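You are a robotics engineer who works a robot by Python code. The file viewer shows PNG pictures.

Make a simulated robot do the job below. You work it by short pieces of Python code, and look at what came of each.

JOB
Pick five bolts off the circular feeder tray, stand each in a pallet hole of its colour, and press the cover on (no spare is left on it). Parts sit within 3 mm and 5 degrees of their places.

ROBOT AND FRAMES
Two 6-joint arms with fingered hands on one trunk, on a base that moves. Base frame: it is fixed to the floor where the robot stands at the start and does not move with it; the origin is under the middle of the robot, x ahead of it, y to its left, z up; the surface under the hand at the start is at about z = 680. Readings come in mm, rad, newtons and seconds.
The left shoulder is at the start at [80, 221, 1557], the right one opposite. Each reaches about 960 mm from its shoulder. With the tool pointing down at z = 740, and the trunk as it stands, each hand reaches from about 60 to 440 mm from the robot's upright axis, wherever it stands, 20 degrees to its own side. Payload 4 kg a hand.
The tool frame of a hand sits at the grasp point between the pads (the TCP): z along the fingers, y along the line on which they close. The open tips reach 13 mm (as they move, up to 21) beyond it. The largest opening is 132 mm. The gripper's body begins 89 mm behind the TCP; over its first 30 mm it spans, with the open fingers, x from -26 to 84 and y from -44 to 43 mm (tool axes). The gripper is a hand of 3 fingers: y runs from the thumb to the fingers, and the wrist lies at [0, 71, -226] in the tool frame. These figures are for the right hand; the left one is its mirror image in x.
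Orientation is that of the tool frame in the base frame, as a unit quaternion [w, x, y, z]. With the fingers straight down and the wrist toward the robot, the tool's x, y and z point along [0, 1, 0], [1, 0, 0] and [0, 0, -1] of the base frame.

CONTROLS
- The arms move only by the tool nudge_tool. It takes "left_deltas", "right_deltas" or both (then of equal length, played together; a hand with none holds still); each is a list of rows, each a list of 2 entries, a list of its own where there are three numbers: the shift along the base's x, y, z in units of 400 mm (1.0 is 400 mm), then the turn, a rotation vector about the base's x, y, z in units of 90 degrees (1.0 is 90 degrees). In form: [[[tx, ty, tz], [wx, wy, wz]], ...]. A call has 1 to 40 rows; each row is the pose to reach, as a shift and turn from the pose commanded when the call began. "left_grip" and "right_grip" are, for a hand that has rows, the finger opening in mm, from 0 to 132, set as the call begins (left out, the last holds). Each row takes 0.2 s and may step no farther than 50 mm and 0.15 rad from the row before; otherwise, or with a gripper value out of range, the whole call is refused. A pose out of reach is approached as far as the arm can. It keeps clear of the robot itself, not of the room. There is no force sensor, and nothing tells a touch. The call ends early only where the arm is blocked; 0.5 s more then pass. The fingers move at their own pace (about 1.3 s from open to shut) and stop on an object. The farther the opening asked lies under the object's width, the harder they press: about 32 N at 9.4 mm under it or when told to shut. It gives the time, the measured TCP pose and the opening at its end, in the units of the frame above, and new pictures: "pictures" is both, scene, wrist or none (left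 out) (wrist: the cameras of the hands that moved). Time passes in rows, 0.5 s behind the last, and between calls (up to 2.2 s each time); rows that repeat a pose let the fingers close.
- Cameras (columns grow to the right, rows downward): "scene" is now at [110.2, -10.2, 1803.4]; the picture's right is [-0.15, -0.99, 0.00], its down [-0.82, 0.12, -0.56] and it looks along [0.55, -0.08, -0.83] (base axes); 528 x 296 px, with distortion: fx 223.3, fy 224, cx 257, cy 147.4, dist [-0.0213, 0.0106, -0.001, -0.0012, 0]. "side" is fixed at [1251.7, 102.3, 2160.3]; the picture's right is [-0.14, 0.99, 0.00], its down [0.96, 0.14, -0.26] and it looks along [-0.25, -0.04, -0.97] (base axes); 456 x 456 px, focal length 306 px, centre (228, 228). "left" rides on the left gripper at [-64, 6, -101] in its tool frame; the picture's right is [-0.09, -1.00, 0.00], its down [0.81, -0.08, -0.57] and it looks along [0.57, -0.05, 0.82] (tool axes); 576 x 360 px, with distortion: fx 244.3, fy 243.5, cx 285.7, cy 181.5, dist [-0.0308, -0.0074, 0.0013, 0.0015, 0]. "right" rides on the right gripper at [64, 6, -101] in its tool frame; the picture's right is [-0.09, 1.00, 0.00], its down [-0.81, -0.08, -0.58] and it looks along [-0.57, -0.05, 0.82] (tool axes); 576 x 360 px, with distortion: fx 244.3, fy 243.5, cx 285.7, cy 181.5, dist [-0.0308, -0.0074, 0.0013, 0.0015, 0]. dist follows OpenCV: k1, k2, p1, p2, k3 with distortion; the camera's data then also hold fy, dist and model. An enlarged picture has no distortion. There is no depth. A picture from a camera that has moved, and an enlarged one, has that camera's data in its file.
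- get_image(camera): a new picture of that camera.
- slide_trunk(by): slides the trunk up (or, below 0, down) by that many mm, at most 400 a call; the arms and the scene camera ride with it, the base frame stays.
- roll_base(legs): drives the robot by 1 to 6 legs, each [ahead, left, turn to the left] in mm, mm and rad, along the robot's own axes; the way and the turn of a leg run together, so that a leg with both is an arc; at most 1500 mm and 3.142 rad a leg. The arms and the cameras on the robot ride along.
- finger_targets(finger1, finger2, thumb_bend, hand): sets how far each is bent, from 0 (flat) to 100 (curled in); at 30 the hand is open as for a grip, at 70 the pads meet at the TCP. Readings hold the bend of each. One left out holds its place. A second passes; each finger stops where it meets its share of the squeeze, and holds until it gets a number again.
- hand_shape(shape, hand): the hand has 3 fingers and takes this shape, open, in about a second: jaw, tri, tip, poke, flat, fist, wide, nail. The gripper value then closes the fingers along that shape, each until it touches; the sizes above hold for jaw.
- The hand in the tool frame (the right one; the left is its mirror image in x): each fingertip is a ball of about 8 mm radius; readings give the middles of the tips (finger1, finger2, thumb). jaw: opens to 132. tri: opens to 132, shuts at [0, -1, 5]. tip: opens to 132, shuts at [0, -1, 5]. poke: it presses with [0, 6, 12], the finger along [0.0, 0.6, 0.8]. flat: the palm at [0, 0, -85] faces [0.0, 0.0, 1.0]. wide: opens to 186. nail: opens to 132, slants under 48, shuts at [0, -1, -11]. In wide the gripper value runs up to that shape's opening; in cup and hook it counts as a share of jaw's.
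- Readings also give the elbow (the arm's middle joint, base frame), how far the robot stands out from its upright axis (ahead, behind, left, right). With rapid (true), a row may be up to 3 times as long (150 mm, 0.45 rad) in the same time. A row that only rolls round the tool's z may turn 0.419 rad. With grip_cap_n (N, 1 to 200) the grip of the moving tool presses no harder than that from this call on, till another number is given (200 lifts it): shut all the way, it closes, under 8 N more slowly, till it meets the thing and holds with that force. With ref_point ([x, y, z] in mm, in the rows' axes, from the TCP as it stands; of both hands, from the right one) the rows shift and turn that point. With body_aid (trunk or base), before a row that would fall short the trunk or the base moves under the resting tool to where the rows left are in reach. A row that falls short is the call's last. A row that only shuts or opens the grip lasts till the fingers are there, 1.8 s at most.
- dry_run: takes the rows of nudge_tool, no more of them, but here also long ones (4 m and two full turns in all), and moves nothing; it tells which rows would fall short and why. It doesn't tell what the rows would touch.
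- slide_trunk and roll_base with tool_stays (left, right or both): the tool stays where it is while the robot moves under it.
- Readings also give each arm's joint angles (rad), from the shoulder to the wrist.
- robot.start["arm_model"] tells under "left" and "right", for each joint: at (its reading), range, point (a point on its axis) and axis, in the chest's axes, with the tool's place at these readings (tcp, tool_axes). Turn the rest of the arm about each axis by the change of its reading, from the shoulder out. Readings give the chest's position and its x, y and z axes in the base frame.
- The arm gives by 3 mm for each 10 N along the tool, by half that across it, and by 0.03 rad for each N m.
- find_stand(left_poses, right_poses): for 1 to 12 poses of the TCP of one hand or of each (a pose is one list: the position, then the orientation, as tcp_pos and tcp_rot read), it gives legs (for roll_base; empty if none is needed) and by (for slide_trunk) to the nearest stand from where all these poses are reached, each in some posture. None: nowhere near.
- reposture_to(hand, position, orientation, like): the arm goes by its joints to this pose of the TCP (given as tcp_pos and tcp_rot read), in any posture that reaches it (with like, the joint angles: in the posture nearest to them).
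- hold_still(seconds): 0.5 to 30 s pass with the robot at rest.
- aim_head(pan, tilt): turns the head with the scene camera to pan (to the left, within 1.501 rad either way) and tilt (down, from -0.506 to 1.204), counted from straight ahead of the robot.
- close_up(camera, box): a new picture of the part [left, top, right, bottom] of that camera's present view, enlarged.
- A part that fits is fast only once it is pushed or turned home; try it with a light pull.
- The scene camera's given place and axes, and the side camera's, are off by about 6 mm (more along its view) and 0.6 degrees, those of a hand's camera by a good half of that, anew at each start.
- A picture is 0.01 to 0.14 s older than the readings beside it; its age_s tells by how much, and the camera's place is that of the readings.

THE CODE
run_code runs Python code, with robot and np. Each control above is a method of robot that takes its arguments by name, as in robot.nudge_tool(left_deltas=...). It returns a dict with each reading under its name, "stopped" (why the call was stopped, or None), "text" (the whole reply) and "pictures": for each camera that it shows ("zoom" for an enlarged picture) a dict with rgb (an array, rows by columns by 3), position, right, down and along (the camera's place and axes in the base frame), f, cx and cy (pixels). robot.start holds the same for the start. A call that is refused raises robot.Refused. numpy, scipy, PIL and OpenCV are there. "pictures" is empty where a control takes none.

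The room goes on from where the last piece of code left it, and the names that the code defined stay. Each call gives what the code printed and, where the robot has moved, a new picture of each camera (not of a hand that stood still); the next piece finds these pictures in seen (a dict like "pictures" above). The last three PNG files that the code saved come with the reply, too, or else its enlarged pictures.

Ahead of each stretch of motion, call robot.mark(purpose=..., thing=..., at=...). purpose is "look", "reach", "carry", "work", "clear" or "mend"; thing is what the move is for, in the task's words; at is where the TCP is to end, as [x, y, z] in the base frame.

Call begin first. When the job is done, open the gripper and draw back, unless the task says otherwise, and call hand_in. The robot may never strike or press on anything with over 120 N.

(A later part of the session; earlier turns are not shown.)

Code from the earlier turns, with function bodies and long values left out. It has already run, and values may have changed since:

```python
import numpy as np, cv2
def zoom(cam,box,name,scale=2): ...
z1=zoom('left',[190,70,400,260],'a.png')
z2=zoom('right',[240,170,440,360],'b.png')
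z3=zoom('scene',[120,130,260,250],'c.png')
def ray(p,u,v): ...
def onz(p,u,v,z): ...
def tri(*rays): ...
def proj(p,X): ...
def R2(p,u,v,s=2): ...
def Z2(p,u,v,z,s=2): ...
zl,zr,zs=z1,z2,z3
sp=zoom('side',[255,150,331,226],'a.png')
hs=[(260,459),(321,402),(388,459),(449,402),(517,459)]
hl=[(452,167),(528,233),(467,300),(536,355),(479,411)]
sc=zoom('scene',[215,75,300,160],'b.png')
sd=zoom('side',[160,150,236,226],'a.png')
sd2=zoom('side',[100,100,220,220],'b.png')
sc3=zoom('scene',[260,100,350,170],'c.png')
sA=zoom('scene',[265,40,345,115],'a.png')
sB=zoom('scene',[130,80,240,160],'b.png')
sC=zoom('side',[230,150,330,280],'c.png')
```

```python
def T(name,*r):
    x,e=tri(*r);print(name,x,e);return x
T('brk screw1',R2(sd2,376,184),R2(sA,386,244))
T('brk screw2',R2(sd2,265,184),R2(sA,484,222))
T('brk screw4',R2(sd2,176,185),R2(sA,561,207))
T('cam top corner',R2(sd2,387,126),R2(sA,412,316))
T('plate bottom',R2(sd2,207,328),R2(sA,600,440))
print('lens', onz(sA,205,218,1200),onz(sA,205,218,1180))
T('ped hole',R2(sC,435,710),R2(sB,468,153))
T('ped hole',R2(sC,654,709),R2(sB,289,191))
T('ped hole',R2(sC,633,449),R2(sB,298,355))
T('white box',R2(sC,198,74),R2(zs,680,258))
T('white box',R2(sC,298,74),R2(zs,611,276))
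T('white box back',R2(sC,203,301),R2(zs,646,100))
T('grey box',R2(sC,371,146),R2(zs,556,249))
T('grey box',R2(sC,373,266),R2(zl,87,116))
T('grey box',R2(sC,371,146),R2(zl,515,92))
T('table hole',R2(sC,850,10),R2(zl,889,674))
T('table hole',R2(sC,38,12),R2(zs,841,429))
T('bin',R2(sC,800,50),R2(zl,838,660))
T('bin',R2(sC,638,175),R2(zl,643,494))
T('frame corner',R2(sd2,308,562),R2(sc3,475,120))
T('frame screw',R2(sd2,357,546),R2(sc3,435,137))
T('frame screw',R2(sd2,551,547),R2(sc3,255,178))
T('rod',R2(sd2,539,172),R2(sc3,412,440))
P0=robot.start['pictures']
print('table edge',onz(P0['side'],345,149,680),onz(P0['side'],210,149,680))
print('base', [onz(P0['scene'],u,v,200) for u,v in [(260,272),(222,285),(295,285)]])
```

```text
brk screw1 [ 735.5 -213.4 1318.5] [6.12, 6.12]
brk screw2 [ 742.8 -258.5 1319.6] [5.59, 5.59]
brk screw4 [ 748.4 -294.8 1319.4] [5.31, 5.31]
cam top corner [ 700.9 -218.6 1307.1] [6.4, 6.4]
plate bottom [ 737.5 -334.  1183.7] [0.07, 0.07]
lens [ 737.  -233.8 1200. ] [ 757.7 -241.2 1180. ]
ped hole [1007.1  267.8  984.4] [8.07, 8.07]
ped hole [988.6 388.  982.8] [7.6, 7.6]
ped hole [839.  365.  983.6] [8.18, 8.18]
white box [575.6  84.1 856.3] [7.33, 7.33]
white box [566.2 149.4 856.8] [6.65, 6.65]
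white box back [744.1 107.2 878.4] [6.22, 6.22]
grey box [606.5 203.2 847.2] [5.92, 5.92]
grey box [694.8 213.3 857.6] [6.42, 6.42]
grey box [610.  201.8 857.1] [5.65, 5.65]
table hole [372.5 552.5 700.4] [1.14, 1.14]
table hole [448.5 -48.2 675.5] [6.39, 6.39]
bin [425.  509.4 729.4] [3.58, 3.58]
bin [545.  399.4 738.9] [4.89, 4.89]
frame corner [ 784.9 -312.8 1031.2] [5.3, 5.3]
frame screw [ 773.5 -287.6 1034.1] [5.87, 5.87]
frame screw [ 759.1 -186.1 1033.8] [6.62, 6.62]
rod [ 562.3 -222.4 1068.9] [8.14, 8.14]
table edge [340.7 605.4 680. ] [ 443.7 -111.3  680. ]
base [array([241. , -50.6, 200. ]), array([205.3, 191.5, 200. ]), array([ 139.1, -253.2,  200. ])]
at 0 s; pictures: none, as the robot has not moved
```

```python
from scipy.spatial.transform import Rotation as Ro
from scipy.optimize import least_squares
AM=robot.start['arm_model']
IDX=[0,1,3,4,5,6]
def fk(h,q,full=False):
    m=AM[h];R=np.eye(3);t=np.zeros(3);pts=[]
    for k,i in enumerate(IDX):
        a=np.array(m['axis'][i]);a=a/np.linalg.norm(a);p=np.array(m['point'][i])
        pts.append(R@p+t)
        Ri=Ro.from_rotvec(a*(q[k]-m['at'][i])).as_matrix()
        t=R@(p-Ri@p)+t;R=R@Ri
    P=R@np.array(m['tcp'])+t;Rt=R@np.array(m['tool_axes']).T
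    return (P,Rt,pts) if full else (P,Rt)
def lims(h):
    r=np.array([AM[h]['range'][i] for i in IDX]);r[4]=[-2.03,2.03];return r
def Rz(a): return Ro.from_rotvec([0,0,a]).as_matrix()
def ik(h,P,R,stand,q0=None):
    bx,by,th,cz=stand
    Rc=Rz(th);c=np.array([bx,by,cz])+Rc@np.array([5.2,1.5,0])
    Pl=Rc.T@(np.array(P)-c);Rl=Rc.T@R
    L=lims(h)
    if q0 is None:q0=[AM[h]['at'][i] for i in IDX]
    q0=np.clip(q0,L[:,0]+1e-4,L[:,1]-1e-4)
    def f(q):
        p,r=fk(h,q);return np.r_[p-Pl,200*Ro.from_matrix(r@Rl.T).as_rotvec()]
    s=least_squares(f,q0,bounds=(L[:,0],L[:,1]),max_nfev=60)
    pts=[Rc@p+c for p in fk(h,s.x,True)[2]]
    return s.x,np.linalg.norm(s.fun),pts
def nrm(v): v=np.array(v,float);return v/np.linalg.norm(v)
def Rxz(x,z):
    z=nrm(z);x=np.array(x,float);x=nrm(x-z*(x@z));return np.c_[x,np.cross(z,x),z]
def q2R(q): return Ro.from_quat([q[1],q[2],q[3],q[0]]).as_matrix()
def R2q(R): q=Ro.from_matrix(R).as_quat();return [q[3],q[0],q[1],q[2]]
bp={'B4':((646,735),(659,852)),'B3':((588,523),(668,605)),'B2':((560,377),(478,310)),'B1':((376,252),(470,300)),'B0':((225,201),(115,204))}
B={}
for k,(a,b) in bp.items():
    fl=Z2(sd,*a,989);tp=Z2(sd,*b,985);B[k]=(fl,tp);print(k,fl,tp,np.linalg.norm(fl-tp),nrm(fl-tp).round(2).tolist())
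print('frame edge',Z2(sd,232,38,1030),Z2(sd,223,286,1030),Z2(sd2,597,245,1060))
import time
np.set_printoptions(precision=2,suppress=True)
for stand in [(110,0,0.143,1400),(110,-60,0.143,1400),(110,-60,0.143,1330),(110,-120,0.143,1380),(100,0,-0.1,1380)]:
    print(stand)
    for k,(fl,tp) in B.items():
        hd=fl-tp;hd[2]=0
        q,e,pts=ik('left',fl,Rxz(-hd,[0,0,-1]),stand);print(' ',k,q,round(e,1))
    for hp in [(630,266,765),(617,370,765)]:
        q,e,pts=ik('left',hp,Rxz([0,0,-1],[1,0.14,0]),stand,[0,0,1.2,0,0,0]);print('  pl',q,round(e,1),pts[2],pts[4])
```

```text
B4 [883.9  -8.1 989. ] [922.4   2.1 985. ] 40.026264240651734 [-0.96, -0.25, 0.1]
B3 [812.  -39.3 989. ] [835.9  -8.3 985. ] 39.35340555161521 [-0.61, -0.79, 0.1]
B2 [760.6 -57.2 989. ] [738.3 -89.9 985. ] 39.75214132866511 [0.56, 0.82, 0.1]
B1 [ 723.6 -127.8  989. ] [735.  -93.2 985. ] 36.62620061575869 [-0.31, -0.94, 0.11]
B0 [ 712.  -183.2  989. ] [ 716.8 -221.9  985. ] 39.26081430520888 [-0.12, 0.99, 0.1]
frame edge [ 671.  -181.9 1030. ] [ 761.5 -168.2 1030. ] [ 594.6 -194.7 1060. ]
(110, 0, 0.143, 1400)
  B4 [-0.53  1.23  0.21 -0.54 -1.62 -0.89] 69.0
  B3 [-0.56  1.23  0.21 -0.17 -1.93 -0.26] 50.2
  B2 [-0.57  0.68  1.25  0.12 -1.23  2.97] 0.0
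  B1 [-0.68  1.22  0.21  0.16 -2.01  0.25] 26.6
  B0 [-0.63  1.24  0.03  0.44 -0.69  3.  ] 155.0
  pl [ 0.16 -0.04  0.86 -1.04  1.07  2.26] 0.0 [ 180.53  238.02 1024.4 ] [396.69 304.74 765.08]
  pl [ 0.53  0.08  0.72  1.81 -1.33 -0.8 ] 0.0 [ 211.1   272.81 1029.84] [383.7  408.74 764.97]
(110, -60, 0.143, 1400)
  B4 [-0.46  1.22  0.21 -0.57 -1.62 -0.96] 55.7
  B3 [-0.49  1.22  0.21 -0.22 -1.96 -0.34] 36.2
  B2 [-0.48  0.61  1.36  0.18 -1.3   2.89] 0.0
  B1 [-0.61  1.26  0.12  0.11 -2.03  0.17] 8.9
  B0 [-0.62  0.61  1.32  0.12 -1.19  3.  ] 156.1
  pl [ 0.37  0.03  0.78  1.93 -1.21 -0.82] 0.0 [ 202.22  195.78 1027.13] [396.7  304.74 764.97]
  pl [ 0.67  0.25  0.46  1.72 -1.44 -0.86] 0.0 [ 248.26  266.25 1047.42] [383.7  408.74 764.97]
(110, -60, 0.143, 1330)
  B4 [-0.46  1.32  0.21 -0.58 -1.73 -1.02] 46.7
  B3 [-0.49  1.36  0.12 -0.23 -2.03 -0.36] 28.0
  B2 [-0.48  0.68  1.45  0.17 -1.45  2.92] 0.0
  B1 [-0.61  1.38  0.03  0.12 -2.03  0.18] 24.4
  B0 [-0.69  0.69  1.44 -0.07 -1.42  3.  ] 156.9
  pl [ 0.37 -0.14  1.24  1.81 -1.13 -0.53] 0.0 [145.79 164.07 953.85] [396.71 304.76 764.97]
  pl [ 0.67  0.01  1.08  1.66 -1.39 -0.49] 0.0 [186.73 201.06 955.98] [383.71 408.76 764.97]
(110, -120, 0.143, 1380)
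  B4 [-0.39  1.25  0.21 -0.6  -1.65 -1.05] 42.0
  B3 [-0.41  1.25  0.21 -0.28 -2.02 -0.44] 22.0
  B2 [-0.37  0.58  1.47  0.24 -1.39  2.81] 0.0
  B1 [-0.53  1.31  0.03  0.06 -2.03  0.08] 16.8
  B0 [-0.57  0.55  1.51  0.03 -1.33  3.  ] 141.6
  pl [ 0.54  0.07  0.82  1.78 -1.32 -0.71] 0.0 [ 208.65  152.07 1009.41] [396.7  304.75 764.97]
  pl [ 0.78  0.4   0.3   1.64 -1.51 -0.87] 0.0 [ 267.54  255.9  1050.57] [383.7  408.74 764.97]
(100, 0, -0.1, 1380)
  B4 [-0.29  1.25  0.21 -0.55 -1.75 -0.94] 35.5
  B3 [-0.32  1.28  0.14 -0.17 -2.03 -0.27] 17.5
  B2 [-0.33  0.56  1.51  0.11 -1.38  2.99] 0.0
  B1 [-0.45  1.31  0.03  0.17 -2.03  0.26] 6.9
  B0 [-0.64  0.69  1.28 -0.51 -1.49 -2.36] 0.0
  pl [ 0.54 -0.19  1.09 -1.2   1.13  2.4 ] 0.0 [ 173.7   198.93 1004.88] [396.69 304.73 765.08]
  pl [ 0.93 -0.05  0.96 -1.46  1.42  2.48] 0.0 [ 215.72  226.91 1004.15] [383.69 408.73 765.08]
at 0 s; pictures: none, as the robot has not moved
```

```python
def show(r,keys=None):
    for k in r:
        if k in('text','pictures'):continue
        if keys is None or any(s in k for s in keys): print(k,r[k])
robot.mark(purpose='reach',thing='bolt',at=[895,-5,990])
r=robot.hand_shape(shape='nail',hand='right')
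show(r)
```

```text
stopped None
time_s 0.9
left_tcp_pos [600.3, 220.6, 939.9]
left_tcp_rot [-0.001, 0.707, 0.707, 0.0]
left_grip_width 131.7
left_shape jaw
left_bend [30.0, 30.0, 30.0]
left_fingertips [[-12.0, 73.6, 4.8], [12.3, 74.4, 4.6], [0.1, -74.7, 4.0]]
left_joint angles [0.0, 0.679, 0.0, 0.648, 0.0, -2.023, 0.0]
left_elbow [344.6, 222.8, 1291.0]
right_tcp_pos [583.8, -91.7, 942.2]
right_tcp_rot [-0.001, 0.707, 0.707, -0.001]
right_grip_width 131.7
right_shape nail
right_bend [30.0, 30.0, 30.0]
right_fingertips [[12.1, 74.1, 4.7], [-11.8, 74.2, 4.5], [-0.3, -75.0, 4.1]]
right_joint angles [-0.222, 0.663, 0.0, 0.681, 0.157, -2.023, 0.239]
right_elbow [334.4, -165.6, 1284.8]
trunk travel left (down, up) [-809.0, 31.0]
robot x, y, heading [1.2, -0.6, -0.001]
stands out [726.0, 290.0, 293.0, 306.0]
chest position [6.4, 1.0, 1556.7]
chest axes [[1.0, 0.0, -0.0035], [0.0, 1.0, -0.0004], [0.0035, 0.0004, 1.0]]
head pan, tilt [-0.147, 0.972]
at 1 s; pictures: scene, side
```

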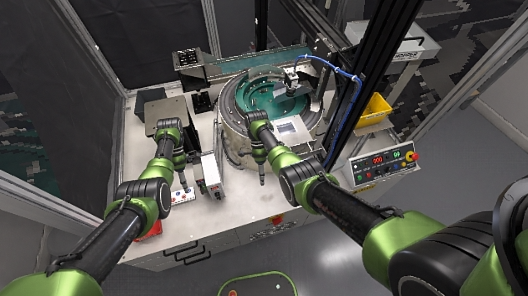

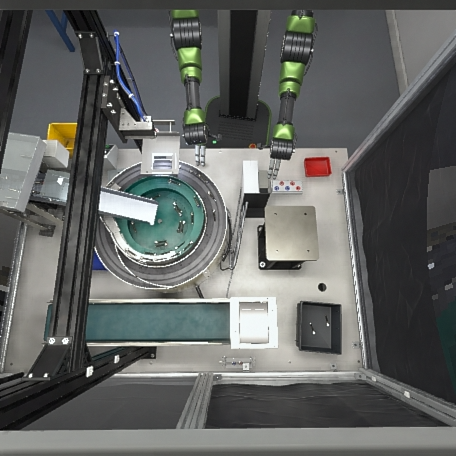

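```python
TH=0.143
Xc=np.array([np.cos(TH),np.sin(TH),0]);Yc=np.array([-np.sin(TH),np.cos(TH),0])
def Rplace(h,yaw,pitch=0.1):
    z=[np.cos(yaw)*np.cos(pitch),np.sin(yaw)*np.cos(pitch),-np.sin(pitch)]
    return Rxz([0,0,1 if h=='right' else -1],z)
def Rpick(h,hd):
    hd=np.array(hd,float).copy();hd[2]=0
    return Rxz(hd if h=='right' else -hd,[0,0,-1])
seeds=[[0,0.6,0.8,0,-1.5,0],[0,0.6,0.8,0,-1.5,2],[0,0.6,0.8,0,-1.5,-2],[0,0.2,1,1.5,-1.2,-1],[0,0.2,1,-1.5,-1.2,1]]
def best(h,P,R,stand):
    o=[]
    for s in seeds:
        q,e,pts=ik(h,P,R,stand,s);o.append((e,q))
        if e<0.5:break
    return min(o,key=lambda t:t[0])
t=time.time()
for stand in [(100,80,TH,1300),(95,140,TH,1300),(100,80,0.3,1300),(100,80,TH,1400),(105,40,TH,1250),(100,80,TH,1480)]:
    print(stand)
    for k,(fl,tp) in B.items():
        e,q=best('right',fl,Rpick('right',fl-tp),stand);print(' ',k,q,round(e,1))
    for hp in [(630,266,765),(617,370,765)]:
      for yaw in [TH,0.5]:
        e,q=best('right',hp,Rplace('right',yaw),stand);print('  pl',yaw,q,round(e,1))
print(time.time()-t)
hz=zoom('left',[240,90,310,150],'a.png')
hz2=zoom('left',[235,140,315,200],'b.png')
hz3=zoom('side',[268,170,308,200],'c.png')
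```

```text
(100, 80, 0.143, 1300)
  B4 [-0.13  1.05  0.83 -0.72 -1.82 -1.76] 0.0
  B3 [-0.09  0.69  1.54 -0.53 -1.72 -2.47] 0.0
  B2 [ 0.07  1.38  0.03  0.47 -2.03  0.88] 87.1
  B1 [ 0.1   0.44  1.99 -0.24 -1.77 -2.9 ] 0.0
  B0 [ 0.25  1.32  0.03 -0.19 -2.03 -0.39] 148.7
  pl 0.143 [-0.81  0.01  1.26  0.46  0.25  1.2 ] 0.0
  pl 0.5 [-0.57 -0.04  1.31  1.95 -0.52 -0.41] 0.0
  pl 0.143 [-0.97  0.26  0.93  0.76  0.4   0.94] 0.0
  pl 0.5 [-0.79  0.16  1.08  2.32 -0.37 -0.74] 0.0
(95, 140, 0.143, 1300)
  B4 [-0.05  1.01  0.91 -0.72 -1.79 -1.85] 0.0
  B3 [ 0.02  0.67  1.57 -0.47 -1.69 -2.55] 0.0
  B2 [ 0.17  1.37  0.03  0.42 -2.03  0.78] 90.9
  B1 [ 0.23  0.46  1.97 -0.15 -1.74 -2.99] 0.0
  B0 [ 0.36  1.34  0.03 -0.27 -2.03 -0.53] 132.1
  pl 0.143 [-0.69 -0.11  1.38 -0.07  0.22  1.7 ] 0.0
  pl 0.5 [-0.41 -0.13  1.4   1.83 -0.67 -0.32] 0.0
  pl 0.143 [-0.89  0.1   1.15  0.68  0.31  1.  ] 0.0
  pl 0.5 [-0.68  0.03  1.23  2.08 -0.44 -0.52] 0.0
(100, 80, 0.3, 1300)
  B4 [ 0.04  0.92  1.09 -0.75 -1.9  -1.86] 0.0
  B3 [ 0.09  0.61  1.69 -0.52 -1.77 -2.52] 0.0
  B2 [ 0.25  1.35  0.03  0.46 -2.03  0.9 ] 116.1
  B1 [ 0.3   0.38  2.1  -0.21 -1.81 -2.94] 0.0
  B0 [ 0.47  1.3   0.03 -0.23 -2.03 -0.5 ] 170.4
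  pl 0.143 [-0.7  -0.09  1.36  0.61  0.26  1.05] 0.0
  pl 0.5 [-0.43 -0.14  1.41  1.97 -0.51 -0.42] 0.0
  pl 0.143 [-0.86  0.16  1.07  0.91  0.4   0.79] 0.0
  pl 0.5 [-0.67  0.05  1.2   2.34 -0.33 -0.75] 0.0
(100, 80, 0.143, 1400)
  B4 [-0.13  1.01  0.61 -0.7  -1.62 -1.59] 0.0
  B3 [-0.09  0.57  1.43 -0.52 -1.53 -2.36] 0.0
  B2 [ 0.09  1.25  0.03  0.44 -2.03  0.71] 52.7
  B1 [ 0.1   0.29  1.88 -0.23 -1.51 -2.84] 0.0
  B0 [ 0.24  1.2   0.03 -0.16 -2.03 -0.28] 94.7
  pl 0.143 [-0.81  0.25  0.57  0.18  0.67  1.51] 0.0
  pl 0.5 [-0.57  0.17  0.69  2.41 -0.76 -0.97] 0.0
  pl 0.143 [-0.95  0.53  0.21  0.33  0.71  1.45] 23.9
  pl 0.5 [-0.79  0.49  0.21 -0.39  0.79  1.9 ] 11.1
(105, 40, 0.143, 1250)
  B4 [-0.19  1.13  0.8  -0.74 -1.9  -1.76] 0.0
  B3 [-0.16  0.77  1.54 -0.58 -1.82 -2.47] 0.0
  B2 [-0.    1.45  0.03  0.53 -2.03  1.02] 99.9
  B1 [ 0.01  0.54  2.02 -0.3  -1.9  -2.88] 0.0
  B0 [ 0.19  1.38  0.03 -0.15 -2.03 -0.33] 182.5
  pl 0.143 [-0.88  0.04  1.37  1.17  0.19  0.48] 0.0
  pl 0.5 [-0.67 -0.02  1.44  1.72 -0.4  -0.13] 0.0
  pl 0.143 [-1.02  0.31  1.02  1.13  0.35  0.56] 0.0
  pl 0.5 [-0.85  0.19  1.19  2.07 -0.23 -0.46] 0.0
(100, 80, 0.143, 1480)
  B4 [-0.13  1.09  0.21  2.43  1.36  1.77] 7.1
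  B3 [-0.09  0.52  1.28 -0.54 -1.35 -2.25] 0.0
  B2 [ 0.09  0.97  0.4   0.45 -2.03  0.73] 35.1
  B1 [ 0.1   0.21  1.74 -0.24 -1.3  -2.79] 0.0
  B0 [ 0.23  1.12  0.03 -0.14 -2.03 -0.22] 55.8
  pl 0.143 [-0.78  0.39  0.21  0.05  0.76  1.66] 41.6
  pl 0.5 [-0.58  0.37  0.21 -0.63  0.88  2.02] 36.5
  pl 0.143 [-0.92  0.49  0.21  0.19  0.6   1.61] 73.0
  pl 0.5 [-0.78  0.47  0.21 -0.48  0.69  2.02] 62.4
13.104153871536255
at 1 s; pictures: a.png, b.png, c.png
```

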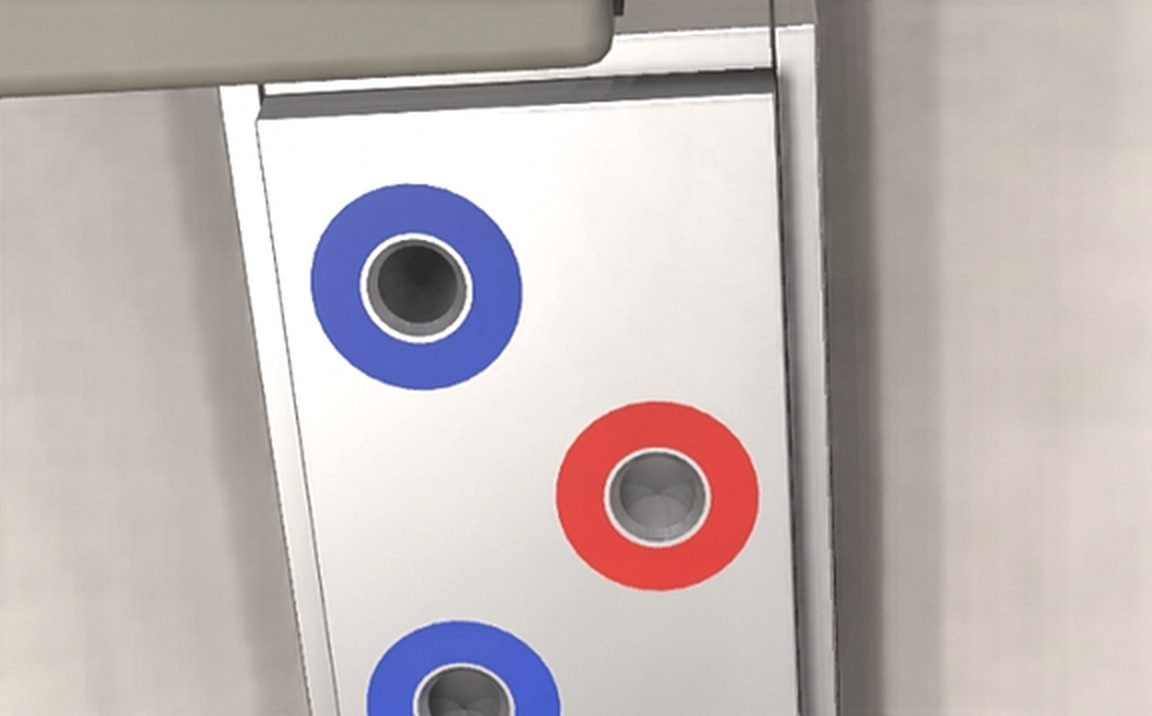

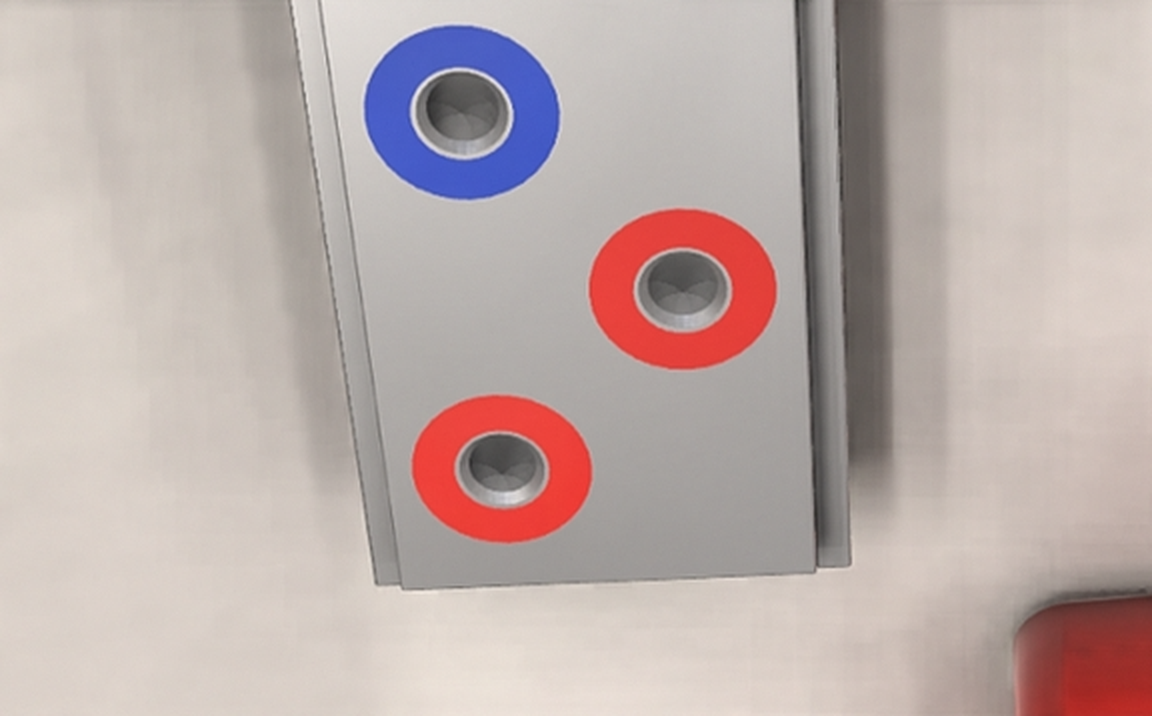

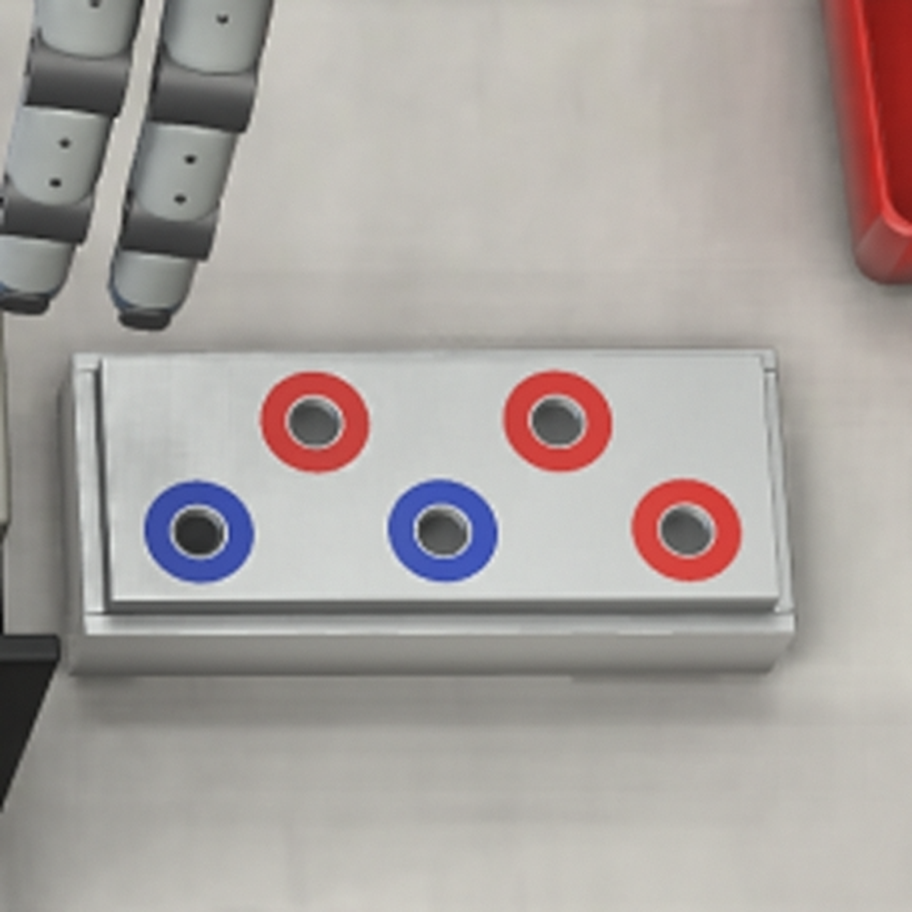

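```python
from scipy.spatial.transform import Slerp
from scipy.interpolate import PchipInterpolator
ST=dict(r)
def upd(r):
    global ST
    ST.update({k:v for k,v in r.items() if k not in('pictures',)});return r
def pose(h): return np.array(ST[h+'_tcp_pos'],float),q2R(ST[h+'_tcp_rot'])
def stand():
    x,y,t=ST['robot x, y, heading'];return (x,y,t,ST['chest position'][2])
def qnow(h): return np.array([ST[h+'_joint angles'][i] for i in IDX])
def dense(p0,R0,wps,blend=0.25,N=400):
    P=[p0]+[np.array(w[0],float) for w in wps];Rs=[R0]+[w[1] for w in wps]
    L=[max(np.linalg.norm(P[i+1]-P[i])/50,Ro.from_matrix(Rs[i+1]@Rs[i].T).magnitude()/0.15,1e-3) for i in range(len(wps))]
    s=np.r_[0,np.cumsum(L)];u=np.linspace(0,s[-1],N)
    PP=PchipInterpolator(s,np.array(P))(u) if len(P)>2 else np.array([np.interp(u,s,np.array(P)[:,k]) for k in range(3)]).T
    RR=Slerp(s,Ro.from_matrix(np.array(Rs)))(np.clip(u,0,s[-1]))
    return PP,RR
def timed(PP,RR,v=44,w=0.135,n=None,ramp=2.0):
    ds=np.maximum(np.linalg.norm(np.diff(PP,axis=0),axis=1)/v,(RR[1:]*RR[:-1].inv()).magnitude()/w)+1e-9
    S=np.r_[0,np.cumsum(ds)]
    nn=max(int(np.ceil(S[-1]+ramp)),2) if n is None else n
    t=np.linspace(0,nn,2001);rp=min(ramp,nn/2)
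    vel=np.minimum(1,np.minimum(t,nn-t)/rp);c=np.r_[0,np.cumsum((vel[1:]+vel[:-1])/2)];c*=S[-1]/c[-1]
    sk=np.clip(np.interp(np.arange(1,nn+1),t,c),0,S[-1])
    Pk=np.array([np.interp(sk,S,PP[:,k]) for k in range(3)]).T
    return Pk,Slerp(S,RR)(sk)
def plan(h,wps,n=None,start=None,**kw):
    p0,R0=pose(h) if start is None else start
    return timed(*dense(p0,R0,wps),n=n,**kw)
def rows(h,pl):
    p0,R0=pose(h);Pk,Rk=pl
    rv=(Rk*Ro.from_matrix(R0).inv()).as_rotvec()
    return [[((p-p0)/400).tolist(),(w/(np.pi/2)).tolist()] for p,w in zip(Pk,rv)]
def sim(h,pl,st=None,q=None,every=2):
    st=st or stand();q=qnow(h) if q is None else q;mx=0
    for i,(p,R) in enumerate(zip(pl[0],pl[1].as_matrix())):
        q2,e,pts=ik(h,p,R,st,q);mx=max(mx,abs(q2-q).max());q=q2
        if i%every==0 or i==len(pl[0])-1 or e>1: print(i,p.round(0),q,round(e,1),'elb',pts[2].round(0),'wr',pts[4].round(0))
    print('max dq',mx);return q
def brief(r,h):
    print('stopped',r['stopped'],'t',r['time_s'])
    for hh in ([h] if isinstance(h,str) else h):
        print(hh,r[hh+'_tcp_pos'],r[hh+'_tcp_rot'],'w',r[hh+'_grip_width'],r[hh+'_fingertips'],r[hh+'_bend'],'q',r[hh+'_joint angles'])
    print('base',r['robot x, y, heading'],'chest',r['chest position'])
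def go(h,wps,grip=None,cap=None,hold=0,**kw):
    rw=rows(h,plan(h,wps,**kw));rw+= [rw[-1]]*hold
    a={h+'_deltas':rw}
    if grip is not None:a[h+'_grip']=grip
    if cap is not None:a['grip_cap_n']=cap
    r=upd(robot.nudge_tool(**a));brief(r,h);return r
print('post',onz(P0['side'],345,172,700),onz(P0['left'],330,262,700))
S1=(100,100,TH,1330)
for hp,yaw in [((617,370,765),0.5),((624,318,765),0.45),((596,340,765),0.35)]:
    print(ik('right',hp,Rplace('right',yaw),S1,[-0.6,0,1.2,2,-0.5,-0.4])[:2])
R4=Rpick('right',B['B4'][0]-B['B4'][1])
R4a=Rz(-TH)@R4
plR=plan('right',[((590,-80,1030),Rz(0.7)@pose('right')[1]),((640,-90,1110),R4a)])
sim('right',plR)
# left park in world after the base move
Lw=np.array([440,475,900.]);Ll=Rz(-TH)@(Lw-[100,100,0])+[0,0,227]
RL=Rplace('left',-0.25,0.1)
plL=plan('left',[(Ll,RL)]);print(Ll);sim('left',plL)
```

```text
post [485.79 604.6  700.  ] [466.22 607.05 700.  ]
(array([-0.76,  0.16,  0.97,  2.42, -0.46, -0.86]), np.float64(2.9761067778641436e-13))
(array([-0.69,  0.05,  1.11,  2.34, -0.45, -0.78]), np.float64(3.3310170150725074e-13))
(array([-0.83,  0.06,  1.1 ,  2.86, -0.33, -1.24]), np.float64(3.951433972430643))
0 [584. -91. 947.] [-0.23  0.68  0.65  0.14 -2.02  0.21] 0.0 elb [ 340. -161. 1290.] wr [ 655.  -89. 1172.]
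1 [584. -88. 961.] [-0.24  0.72  0.59  0.08 -2.03  0.12] 7.3 elb [ 350. -154. 1302.] wr [ 663.  -77. 1180.]
2 [585. -85. 978.] [-0.26  0.8   0.48  0.   -2.03  0.  ] 16.4 elb [ 368. -144. 1325.] wr [ 674.  -62. 1192.]
3 [586. -83. 995.] [-0.28  0.87  0.38 -0.08 -2.03 -0.12] 23.1 elb [ 381. -134. 1346.] wr [ 682.  -47. 1205.]
4 [ 588.  -81. 1010.] [-0.3   0.92  0.32 -0.16 -2.03 -0.23] 28.6 elb [ 389. -126. 1363.] wr [ 687.  -34. 1217.]
5 [ 589.  -80. 1025.] [-0.32  0.96  0.28 -0.23 -2.03 -0.36] 33.5 elb [ 394. -119. 1374.] wr [ 691.  -22. 1229.]
6 [ 591.  -80. 1038.] [-0.33  0.98  0.27 -0.31 -2.03 -0.48] 38.2 elb [ 396. -113. 1381.] wr [ 693.  -13. 1240.]
7 [ 595.  -80. 1050.] [-0.34  0.98  0.3  -0.39 -2.03 -0.62] 42.3 elb [ 395. -110. 1382.] wr [ 695.   -5. 1250.]
8 [ 600.  -81. 1062.] [-0.35  0.95  0.4  -0.47 -2.03 -0.78] 45.3 elb [ 389. -110. 1370.] wr [ 696.    0. 1260.]
9 [ 606.  -82. 1073.] [-0.35  0.59  1.12 -0.6  -2.03 -1.09] 38.5 elb [ 309. -139. 1268.] wr [ 632.  -23. 1280.]
10 [ 613.  -83. 1084.] [-0.35  0.59  1.17 -0.66 -2.03 -1.22] 26.3 elb [ 308. -138. 1268.] wr [ 629.  -20. 1297.]
11 [ 622.  -85. 1094.] [-0.36  0.6   1.2  -0.7  -2.03 -1.35] 12.0 elb [ 310. -136. 1270.] wr [ 630.  -17. 1314.]
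12 [ 630.  -87. 1102.] [-0.36  0.61  1.22 -0.72 -2.01 -1.47] 0.0 elb [ 313. -135. 1273.] wr [ 632.  -16. 1328.]
14 [ 640.  -90. 1110.] [-0.35  0.61  1.25 -0.73 -1.94 -1.59] 0.0 elb [ 314. -136. 1273.] wr [ 632.  -20. 1336.]
max dq 0.71434005746604
[ 389.97  322.72 1127.  ]
0 [597. 222. 943.] [ 0.01  0.65  0.69  0.02 -2.03  0.  ] 0.1 elb [ 339.  224. 1283.] wr [ 664.  228. 1170.]
1 [586. 227. 952.] [ 0.05  0.59  0.8   0.09 -2.03  0.  ] 14.9 elb [ 322.  234. 1268.] wr [ 651.  251. 1170.]
2 [572. 234. 965.] [ 0.11  0.41  1.11  0.19 -2.03  0.02] 27.2 elb [ 266.  241. 1229.] wr [ 604.  279. 1177.]
3 [558. 241. 977.] [ 0.17  0.28  1.33  0.29 -2.03  0.04] 30.1 elb [ 221.  245. 1208.] wr [ 560.  303. 1187.]
4 [544. 248. 990.] [ 0.23  0.19  1.48  0.4  -2.03  0.06] 28.9 elb [ 188.  246. 1197.] wr [ 523.  326. 1195.]
5 [ 530.  255. 1002.] [ 0.3   0.12  1.59  0.5  -2.03  0.08] 25.8 elb [ 160.  246. 1190.] wr [ 489.  347. 1201.]
6 [ 516.  261. 1015.] [ 0.37  0.06  1.68  0.6  -2.03  0.08] 21.8 elb [ 137.  243. 1185.] wr [ 457.  368. 1205.]
7 [ 502.  268. 1027.] [ 0.45 -0.    1.75  0.69 -2.03  0.09] 17.6 elb [ 117.  238. 1182.] wr [ 426.  387. 1206.]
8 [ 488.  275. 1040.] [ 0.53 -0.05  1.8   0.79 -2.03  0.08] 13.5 elb [  99.  231. 1181.] wr [ 395.  404. 1205.]
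9 [ 474.  282. 1052.] [ 0.61 -0.1   1.84  0.89 -2.03  0.07] 10.0 elb [  83.  222. 1180.] wr [ 364.  419. 1202.]
10 [ 460.  289. 1065.] [ 0.7  -0.15  1.87  0.99 -2.03  0.06] 7.3 elb [  69.  210. 1181.] wr [ 332.  432. 1197.]
11 [ 446.  295. 1077.] [ 0.79 -0.19  1.89  1.09 -2.03  0.04] 5.5 elb [  58.  197. 1182.] wr [ 301.  440. 1189.]
12 [ 432.  302. 1090.] [ 0.87 -0.24  1.91  1.18 -2.03  0.02] 4.8 elb [  50.  182. 1184.] wr [ 271.  446. 1180.]
13 [ 418.  309. 1102.] [ 0.96 -0.28  1.91  1.28 -2.03  0.01] 5.0 elb [  43.  166. 1186.] wr [ 242.  447. 1170.]
14 [ 404.  316. 1115.] [ 1.04 -0.32  1.92  1.38 -2.03  0.01] 5.9 elb [  40.  150. 1189.] wr [ 215.  445. 1160.]
15 [ 393.  321. 1124.] [ 1.09 -0.35  1.92  1.45 -2.03  0.  ] 6.8 elb [  39.  138. 1192.] wr [ 197.  441. 1152.]
16 [ 390.  323. 1127.] [ 1.11 -0.36  1.92  1.47 -2.03  0.01] 7.1 elb [  39.  134. 1193.] wr [ 191.  439. 1150.]
max dq 0.3116700435296461
at 1 s; pictures: none, as the robot has not moved
```

```python
def fkw(h,q,st):
    bx,by,th,cz=st;Rc=Rz(th);c=np.array([bx,by,cz])+Rc@np.array([5.2,1.5,0])
    p,R=fk(h,q);return Rc@p+c,Rc@R
def dense_j(h,qs,end=None,st=None,start=None,N=300):
    st=st or stand();qs=np.array(qs,float)
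    L=np.r_[0,np.cumsum(np.abs(np.diff(qs,axis=0)).max(1)+1e-6)];u=np.linspace(0,L[-1],N)
    Q=PchipInterpolator(L,qs)(u)
    F=[fkw(h,q,st) for q in Q];PP=np.array([f[0] for f in F]);RR=Ro.from_matrix(np.array([f[1] for f in F]))
    p0,R0=pose(h) if start is None else start
    d0=p0-PP[0];w0=(Ro.from_matrix(R0)*RR[0].inv()).as_rotvec()
    d1,w1=d0,w0
    if end is not None: d1=np.array(end[0])-PP[-1];w1=(Ro.from_matrix(end[1])*RR[-1].inv()).as_rotvec()
    a=np.linspace(0,1,N)[:,None]
    return PP+d0*(1-a)+d1*a,Ro.from_rotvec(w0*(1-a)+w1*a)*RR
qR1=ik('right',(640,-90,1110),R4a,stand(),[-0.35,0.61,1.25,-0.73,-1.94,-1.59])[0]
q0=qnow('right');qm=(q0+qR1)/2+np.array([0,-0.08,0.05,0,0.05,0])
dR=dense_j('right',[q0,qm,qR1],end=((640,-90,1110),R4a))
Lw=np.array([440,450,880.]);Ll=Rz(-TH)@(Lw-[100,100,0])+[0,0,227];RL=Rplace('left',0.0,0.1)
qL1,e,pts=ik('left',Ll,RL,stand(),[1.1,-0.36,1.9,1.47,-1.9,0]);print(qL1,e,pts)
dL=dense_j('left',[qnow('left'),qL1],end=(Ll,RL))
n=max(len(timed(*dR)[0]),len(timed(*dL)[0]))
plR=timed(*dR,n=n);plL=timed(*dL,n=n)
sim('right',plR);sim('left',plL)
d=robot.dry_run(right_deltas=rows('right',plR),left_deltas=rows('left',plL));print(d['text'])
```

```text
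[ 1.08 -0.55  1.97  1.46 -1.76 -0.1 ] 7.660302418171175e-12 [array([  80.72,  221.02, 1660.8 ]), array([  81.05,  221.12, 1557.2 ]), array([   4.11,   75.97, 1218.  ]), array([  52.83,  166.18, 1164.16]), array([ 161.88,  368.72, 1129.51]), array([ 215.23,  323.67, 1124.2 ])]
0 [586. -91. 942.] [-0.22  0.68  0.64  0.14 -1.99  0.21] 0.0 elb [ 340. -162. 1290.] wr [ 654.  -91. 1168.]
2 [597. -86. 943.] [-0.24  0.64  0.72  0.06 -1.97  0.03] 0.0 elb [ 329. -161. 1280.] wr [ 647.  -85. 1173.]
4 [607. -81. 949.] [-0.25  0.6   0.81 -0.04 -1.95 -0.18] 0.0 elb [ 318. -160. 1271.] wr [ 641.  -78. 1183.]
6 [616. -76. 960.] [-0.27  0.58  0.9  -0.15 -1.93 -0.39] 0.0 elb [ 310. -158. 1265.] wr [ 636.  -70. 1196.]
8 [623. -73. 978.] [-0.28  0.56  0.98 -0.25 -1.93 -0.61] 0.0 elb [ 305. -156. 1261.] wr [ 633.  -62. 1214.]
10 [ 629.  -72. 1003.] [-0.3   0.56  1.05 -0.37 -1.93 -0.83] 0.0 elb [ 304. -153. 1261.] wr [ 632.  -52. 1238.]
12 [ 633.  -75. 1031.] [-0.31  0.57  1.12 -0.48 -1.93 -1.07] 0.0 elb [ 304. -148. 1262.] wr [ 632.  -42. 1265.]
14 [ 637.  -81. 1066.] [-0.33  0.58  1.18 -0.6  -1.94 -1.32] 0.0 elb [ 307. -143. 1266.] wr [ 631.  -32. 1297.]
16 [ 640.  -89. 1104.] [-0.35  0.61  1.24 -0.72 -1.94 -1.55] 0.0 elb [ 313. -137. 1272.] wr [ 632.  -21. 1330.]
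17 [ 640.  -90. 1110.] [-0.35  0.61  1.25 -0.73 -1.94 -1.59] 0.0 elb [ 314. -136. 1273.] wr [ 632.  -20. 1336.]
max dq 0.13058212337353292
0 [596. 224. 935.] [ 0.02  0.68  0.61  0.02 -1.99 -0.  ] 0.0 elb [ 347.  225. 1290.] wr [ 666.  230. 1161.]
2 [569. 243. 907.] [ 0.14  0.53  0.78  0.18 -1.97 -0.01] 0.0 elb [ 304.  252. 1255.] wr [ 622.  295. 1132.]
4 [539. 258. 891.] [ 0.27  0.37  0.96  0.37 -1.94 -0.03] 0.0 elb [ 248.  268. 1222.] wr [ 560.  355. 1106.]
6 [510. 267. 892.] [ 0.41  0.21  1.13  0.55 -1.92 -0.04] 0.0 elb [ 190.  268. 1199.] wr [ 489.  397. 1088.]
8 [484. 274. 908.] [ 0.54  0.06  1.31  0.73 -1.89 -0.05] 0.0 elb [ 134.  252. 1185.] wr [ 414.  421. 1079.]
10 [459. 280. 939.] [ 0.68 -0.1   1.48  0.92 -1.86 -0.07] 0.0 elb [  84.  222. 1180.] wr [ 340.  428. 1079.]
12 [435. 285. 984.] [ 0.81 -0.25  1.64  1.1  -1.83 -0.08] 0.0 elb [  44.  181. 1184.] wr [ 272.  420. 1087.]
14 [ 412.  291. 1040.] [ 0.95 -0.4   1.81  1.28 -1.79 -0.09] 0.0 elb [  17.  131. 1197.] wr [ 211.  399. 1104.]
16 [ 390.  297. 1098.] [ 1.06 -0.53  1.95  1.44 -1.77 -0.1 ] 0.0 elb [   5.   83. 1215.] wr [ 167.  373. 1126.]
17 [ 386.  298. 1107.] [ 1.08 -0.55  1.97  1.46 -1.76 -0.1 ] 0.0 elb [   4.   76. 1218.] wr [ 162.  369. 1130.]
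max dq 0.09397906665609967
left hand would fall short: row 17, 18 (row 17: the arm would meet the robot's body; short by 20.0 mm and 0.07 rad; another posture of the arm reaches the last pose; with body_aid the robot looks for a place from which the rows are in reach)
left fingertips at the last pose, as now bent (base frame): [[391.0, 372.0, 1121.0], [389.0, 372.0, 1097.0], [389.0, 223.0, 1109.0]]
right fingertips at the last pose, as now bent (base frame): [[618.0, -19.0, 1107.0], [642.0, -16.0, 1107.0], [647.0, -165.0, 1107.0]]
at 1 s; pictures: scene, side
```

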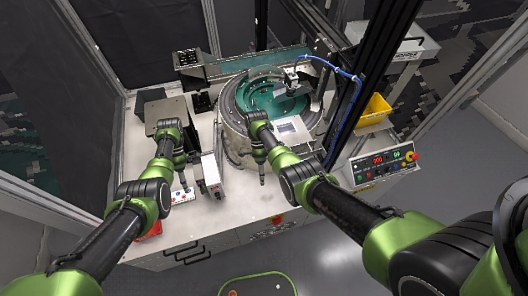

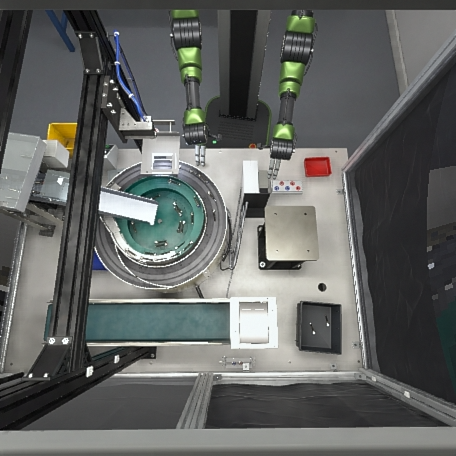

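```python
Ll=np.array([455,295,1130.]);RL=Rplace('left',0.0,0.1)
qL1,e,pts=ik('left',Ll,RL,stand(),qL1);print(qL1,e,pts)
qm=(qnow('left')+qL1)/2+np.array([0,0.0,0.15,0,0,0])
dL=dense_j('left',[qnow('left'),qm,qL1],end=(Ll,RL))
n=max(len(timed(*dR)[0]),len(timed(*dL)[0]))
plR=timed(*dR,n=n);plL=timed(*dL,n=n)
sim('left',plL)
d=robot.dry_run(right_deltas=rows('right',plR),left_deltas=rows('left',plL));print(d['text'])
if 'short' not in d['text'] or 'no row' in d['text'].lower():
    robot.mark(purpose='reach',thing='bolt',at=[895,-5,990])
    upd(robot.hand_shape(shape='nail',hand='left'))
    r=upd(robot.nudge_tool(right_deltas=rows('right',plR),left_deltas=rows('left',plL),right_grip=27,left_grip=27))
    brief(r,['left','right'])
```

```text
[ 0.77 -0.46  1.99  1.5  -1.47  0.03] 2.6730410931081876e-13 [array([  80.72,  221.02, 1660.8 ]), array([  81.07,  221.13, 1557.2 ]), array([ -13.03,  128.16, 1204.29]), array([  64.16,  203.38, 1161.93]), array([ 230.48,  365.75, 1152.52]), array([ 283.82,  320.7 , 1147.2 ])]
0 [602. 221. 938.] [ 0.01  0.68  0.62  0.02 -1.99  0.  ] 0.0 elb [ 348.  224. 1291.] wr [ 668.  227. 1165.]
2 [610. 227. 933.] [ 0.09  0.56  0.83  0.17 -1.94  0.  ] 0.0 elb [ 313.  241. 1261.] wr [ 642.  269. 1163.]
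4 [610. 235. 938.] [ 0.18  0.42  1.05  0.34 -1.88  0.01] 0.0 elb [ 267.  254. 1231.] wr [ 599.  314. 1161.]
6 [601. 245. 953.] [ 0.27  0.28  1.25  0.53 -1.82  0.01] 0.0 elb [ 216.  259. 1207.] wr [ 544.  351. 1157.]
8 [583. 254. 978.] [ 0.37  0.13  1.44  0.72 -1.75  0.01] 0.0 elb [ 162.  252. 1190.] wr [ 481.  377. 1152.]
10 [ 556.  263. 1010.] [ 0.47 -0.02  1.6   0.92 -1.68  0.02] 0.0 elb [ 109.  235. 1182.] wr [ 414.  391. 1149.]
12 [ 526.  272. 1049.] [ 0.58 -0.17  1.75  1.11 -1.61  0.02] 0.0 elb [  60.  207. 1181.] wr [ 348.  393. 1148.]
14 [ 491.  283. 1090.] [ 0.68 -0.32  1.88  1.31 -1.54  0.03] 0.0 elb [  19.  170. 1189.] wr [ 286.  384. 1149.]
16 [ 460.  293. 1125.] [ 0.76 -0.44  1.98  1.47 -1.48  0.03] 0.0 elb [ -10.  134. 1202.] wr [ 237.  368. 1152.]
17 [ 455.  295. 1130.] [ 0.77 -0.46  1.99  1.5  -1.47  0.03] 0.0 elb [ -13.  128. 1204.] wr [ 230.  366. 1153.]
max dq 0.11807311365400985
left hand would fall short: row 18 (row 18: the arm would meet the robot's body; short by 6.0 mm and 0.035 rad; the last pose is in reach with the trunk moved by -200.0 mm; with body_aid the robot looks for a place from which the rows are in reach)
left fingertips at the last pose, as now bent (base frame): [[460.0, 369.0, 1144.0], [457.0, 369.0, 1120.0], [458.0, 220.0, 1132.0]]
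right fingertips at the last pose, as now bent (base frame): [[618.0, -19.0, 1107.0], [642.0, -16.0, 1107.0], [647.0, -165.0, 1107.0]]
at 1 s; pictures: scene, side
```

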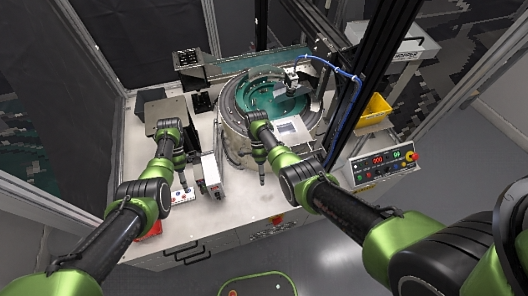

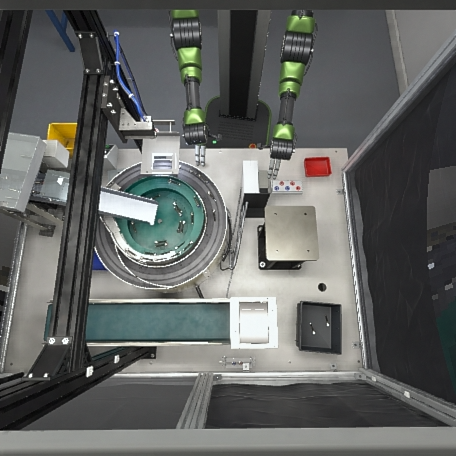

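```python
Ll=np.array([495,290,1135.]);RL=Rplace('left',0.0,0.1)
qL1,e,pts=ik('left',Ll,RL,stand(),qL1);print(qL1,e,pts[2])
qm=(qnow('left')+qL1)/2+np.array([0,0.0,0.1,0,0,0])
dL=dense_j('left',[qnow('left'),qm,qL1],end=(Ll,RL))
n=max(len(timed(*dR)[0]),len(timed(*dL)[0]))
plR=timed(*dR,n=n);plL=timed(*dL,n=n)
print(plL[0][::2])
d=robot.dry_run(right_deltas=rows('right',plR),left_deltas=rows('left',plL));print(d['text'])
if 'would fall short' not in d['text']:
    robot.mark(purpose='reach',thing='bolt',at=[895,-5,990])
    upd(robot.hand_shape(shape='nail',hand='left'))
    r=upd(robot.nudge_tool(right_deltas=rows('right',plR),left_deltas=rows('left',plL),right_grip=27,left_grip=27))
    brief(r,['left','right'])
```

```text
[ 0.64 -0.39  1.96  1.49 -1.34  0.08] 3.072560795500159e-11 [  -4.22  157.02 1195.73]
[[ 601.61  220.42  937.65]
 [ 609.24  219.8   928.03]
 [ 613.46  221.05  929.99]
 [ 611.21  224.93  944.79]
 [ 601.3   231.73  970.46]
 [ 583.97  241.69 1005.06]
 [ 560.07  254.99 1046.65]
 [ 530.07  271.3  1091.34]
 [ 499.62  287.56 1129.74]]
every row is in reach
left fingertips at the last pose, as now bent (base frame): [[500.0, 364.0, 1149.0], [497.0, 364.0, 1125.0], [498.0, 215.0, 1137.0]]
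right fingertips at the last pose, as now bent (base frame): [[618.0, -19.0, 1107.0], [642.0, -16.0, 1107.0], [647.0, -165.0, 1107.0]]
stopped None t 6.8
left [493.8, 287.6, 1136.4] [0.67, -0.001, 0.742, 0.001] w 27.0 [[-11.5, 21.2, -11.3], [12.0, 20.6, -10.9], [0.3, -23.8, -11.9]] [67.0, 68.0, 48.0] q [0.632, -0.4, 0.0, 1.976, 1.491, -1.332, 0.089]
right [638.8, -90.9, 1111.2] [0.001, -0.055, 0.998, 0.002] w 27.5 [[12.6, 20.9, -11.2], [-11.4, 20.7, -10.9], [-0.1, -22.7, -13.1]] [67.0, 67.0, 48.0] q [-0.347, 0.607, 0.0, 1.272, -0.737, -1.955, -1.595]
base [1.2, -0.6, -0.001] chest [2.9, 0.9, 1556.9]
at 7 s; pictures: scene, right, left, side
```

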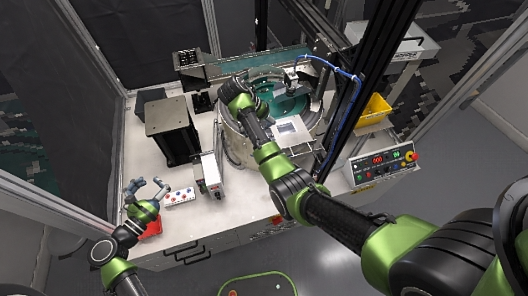

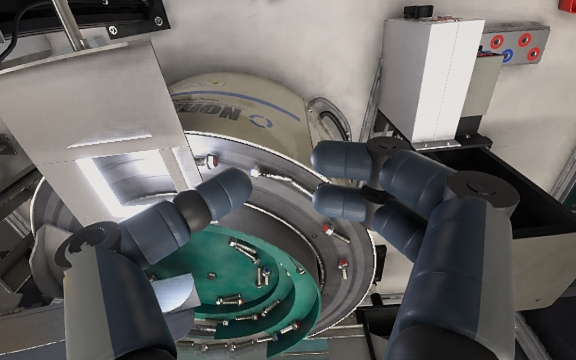

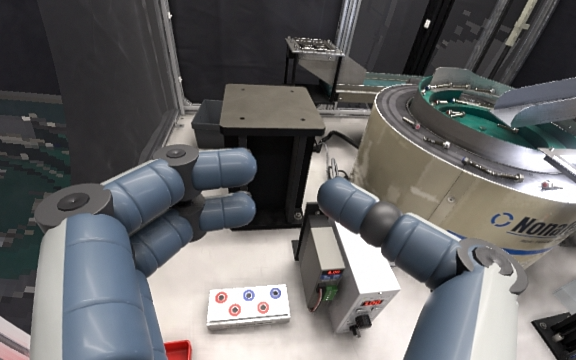

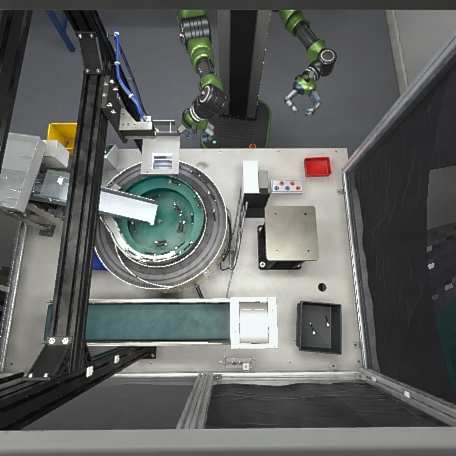

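```python
PICS={}
def zs_(key,cam,box,name,scale=2):
    p=zoom(cam,box,name,scale);PICS[key]=p;p['cam']=cam;p['st']=dict(ST);return p
rA=zs_('rA','right',[170,110,330,230],'a.png')
lA=zs_('lA','left',[390,60,576,210],'b.png')
lB=zs_('lB','left',[195,270,305,340],'c.png')
```

```text
at 7 s; pictures: a.png, b.png, c.png
```

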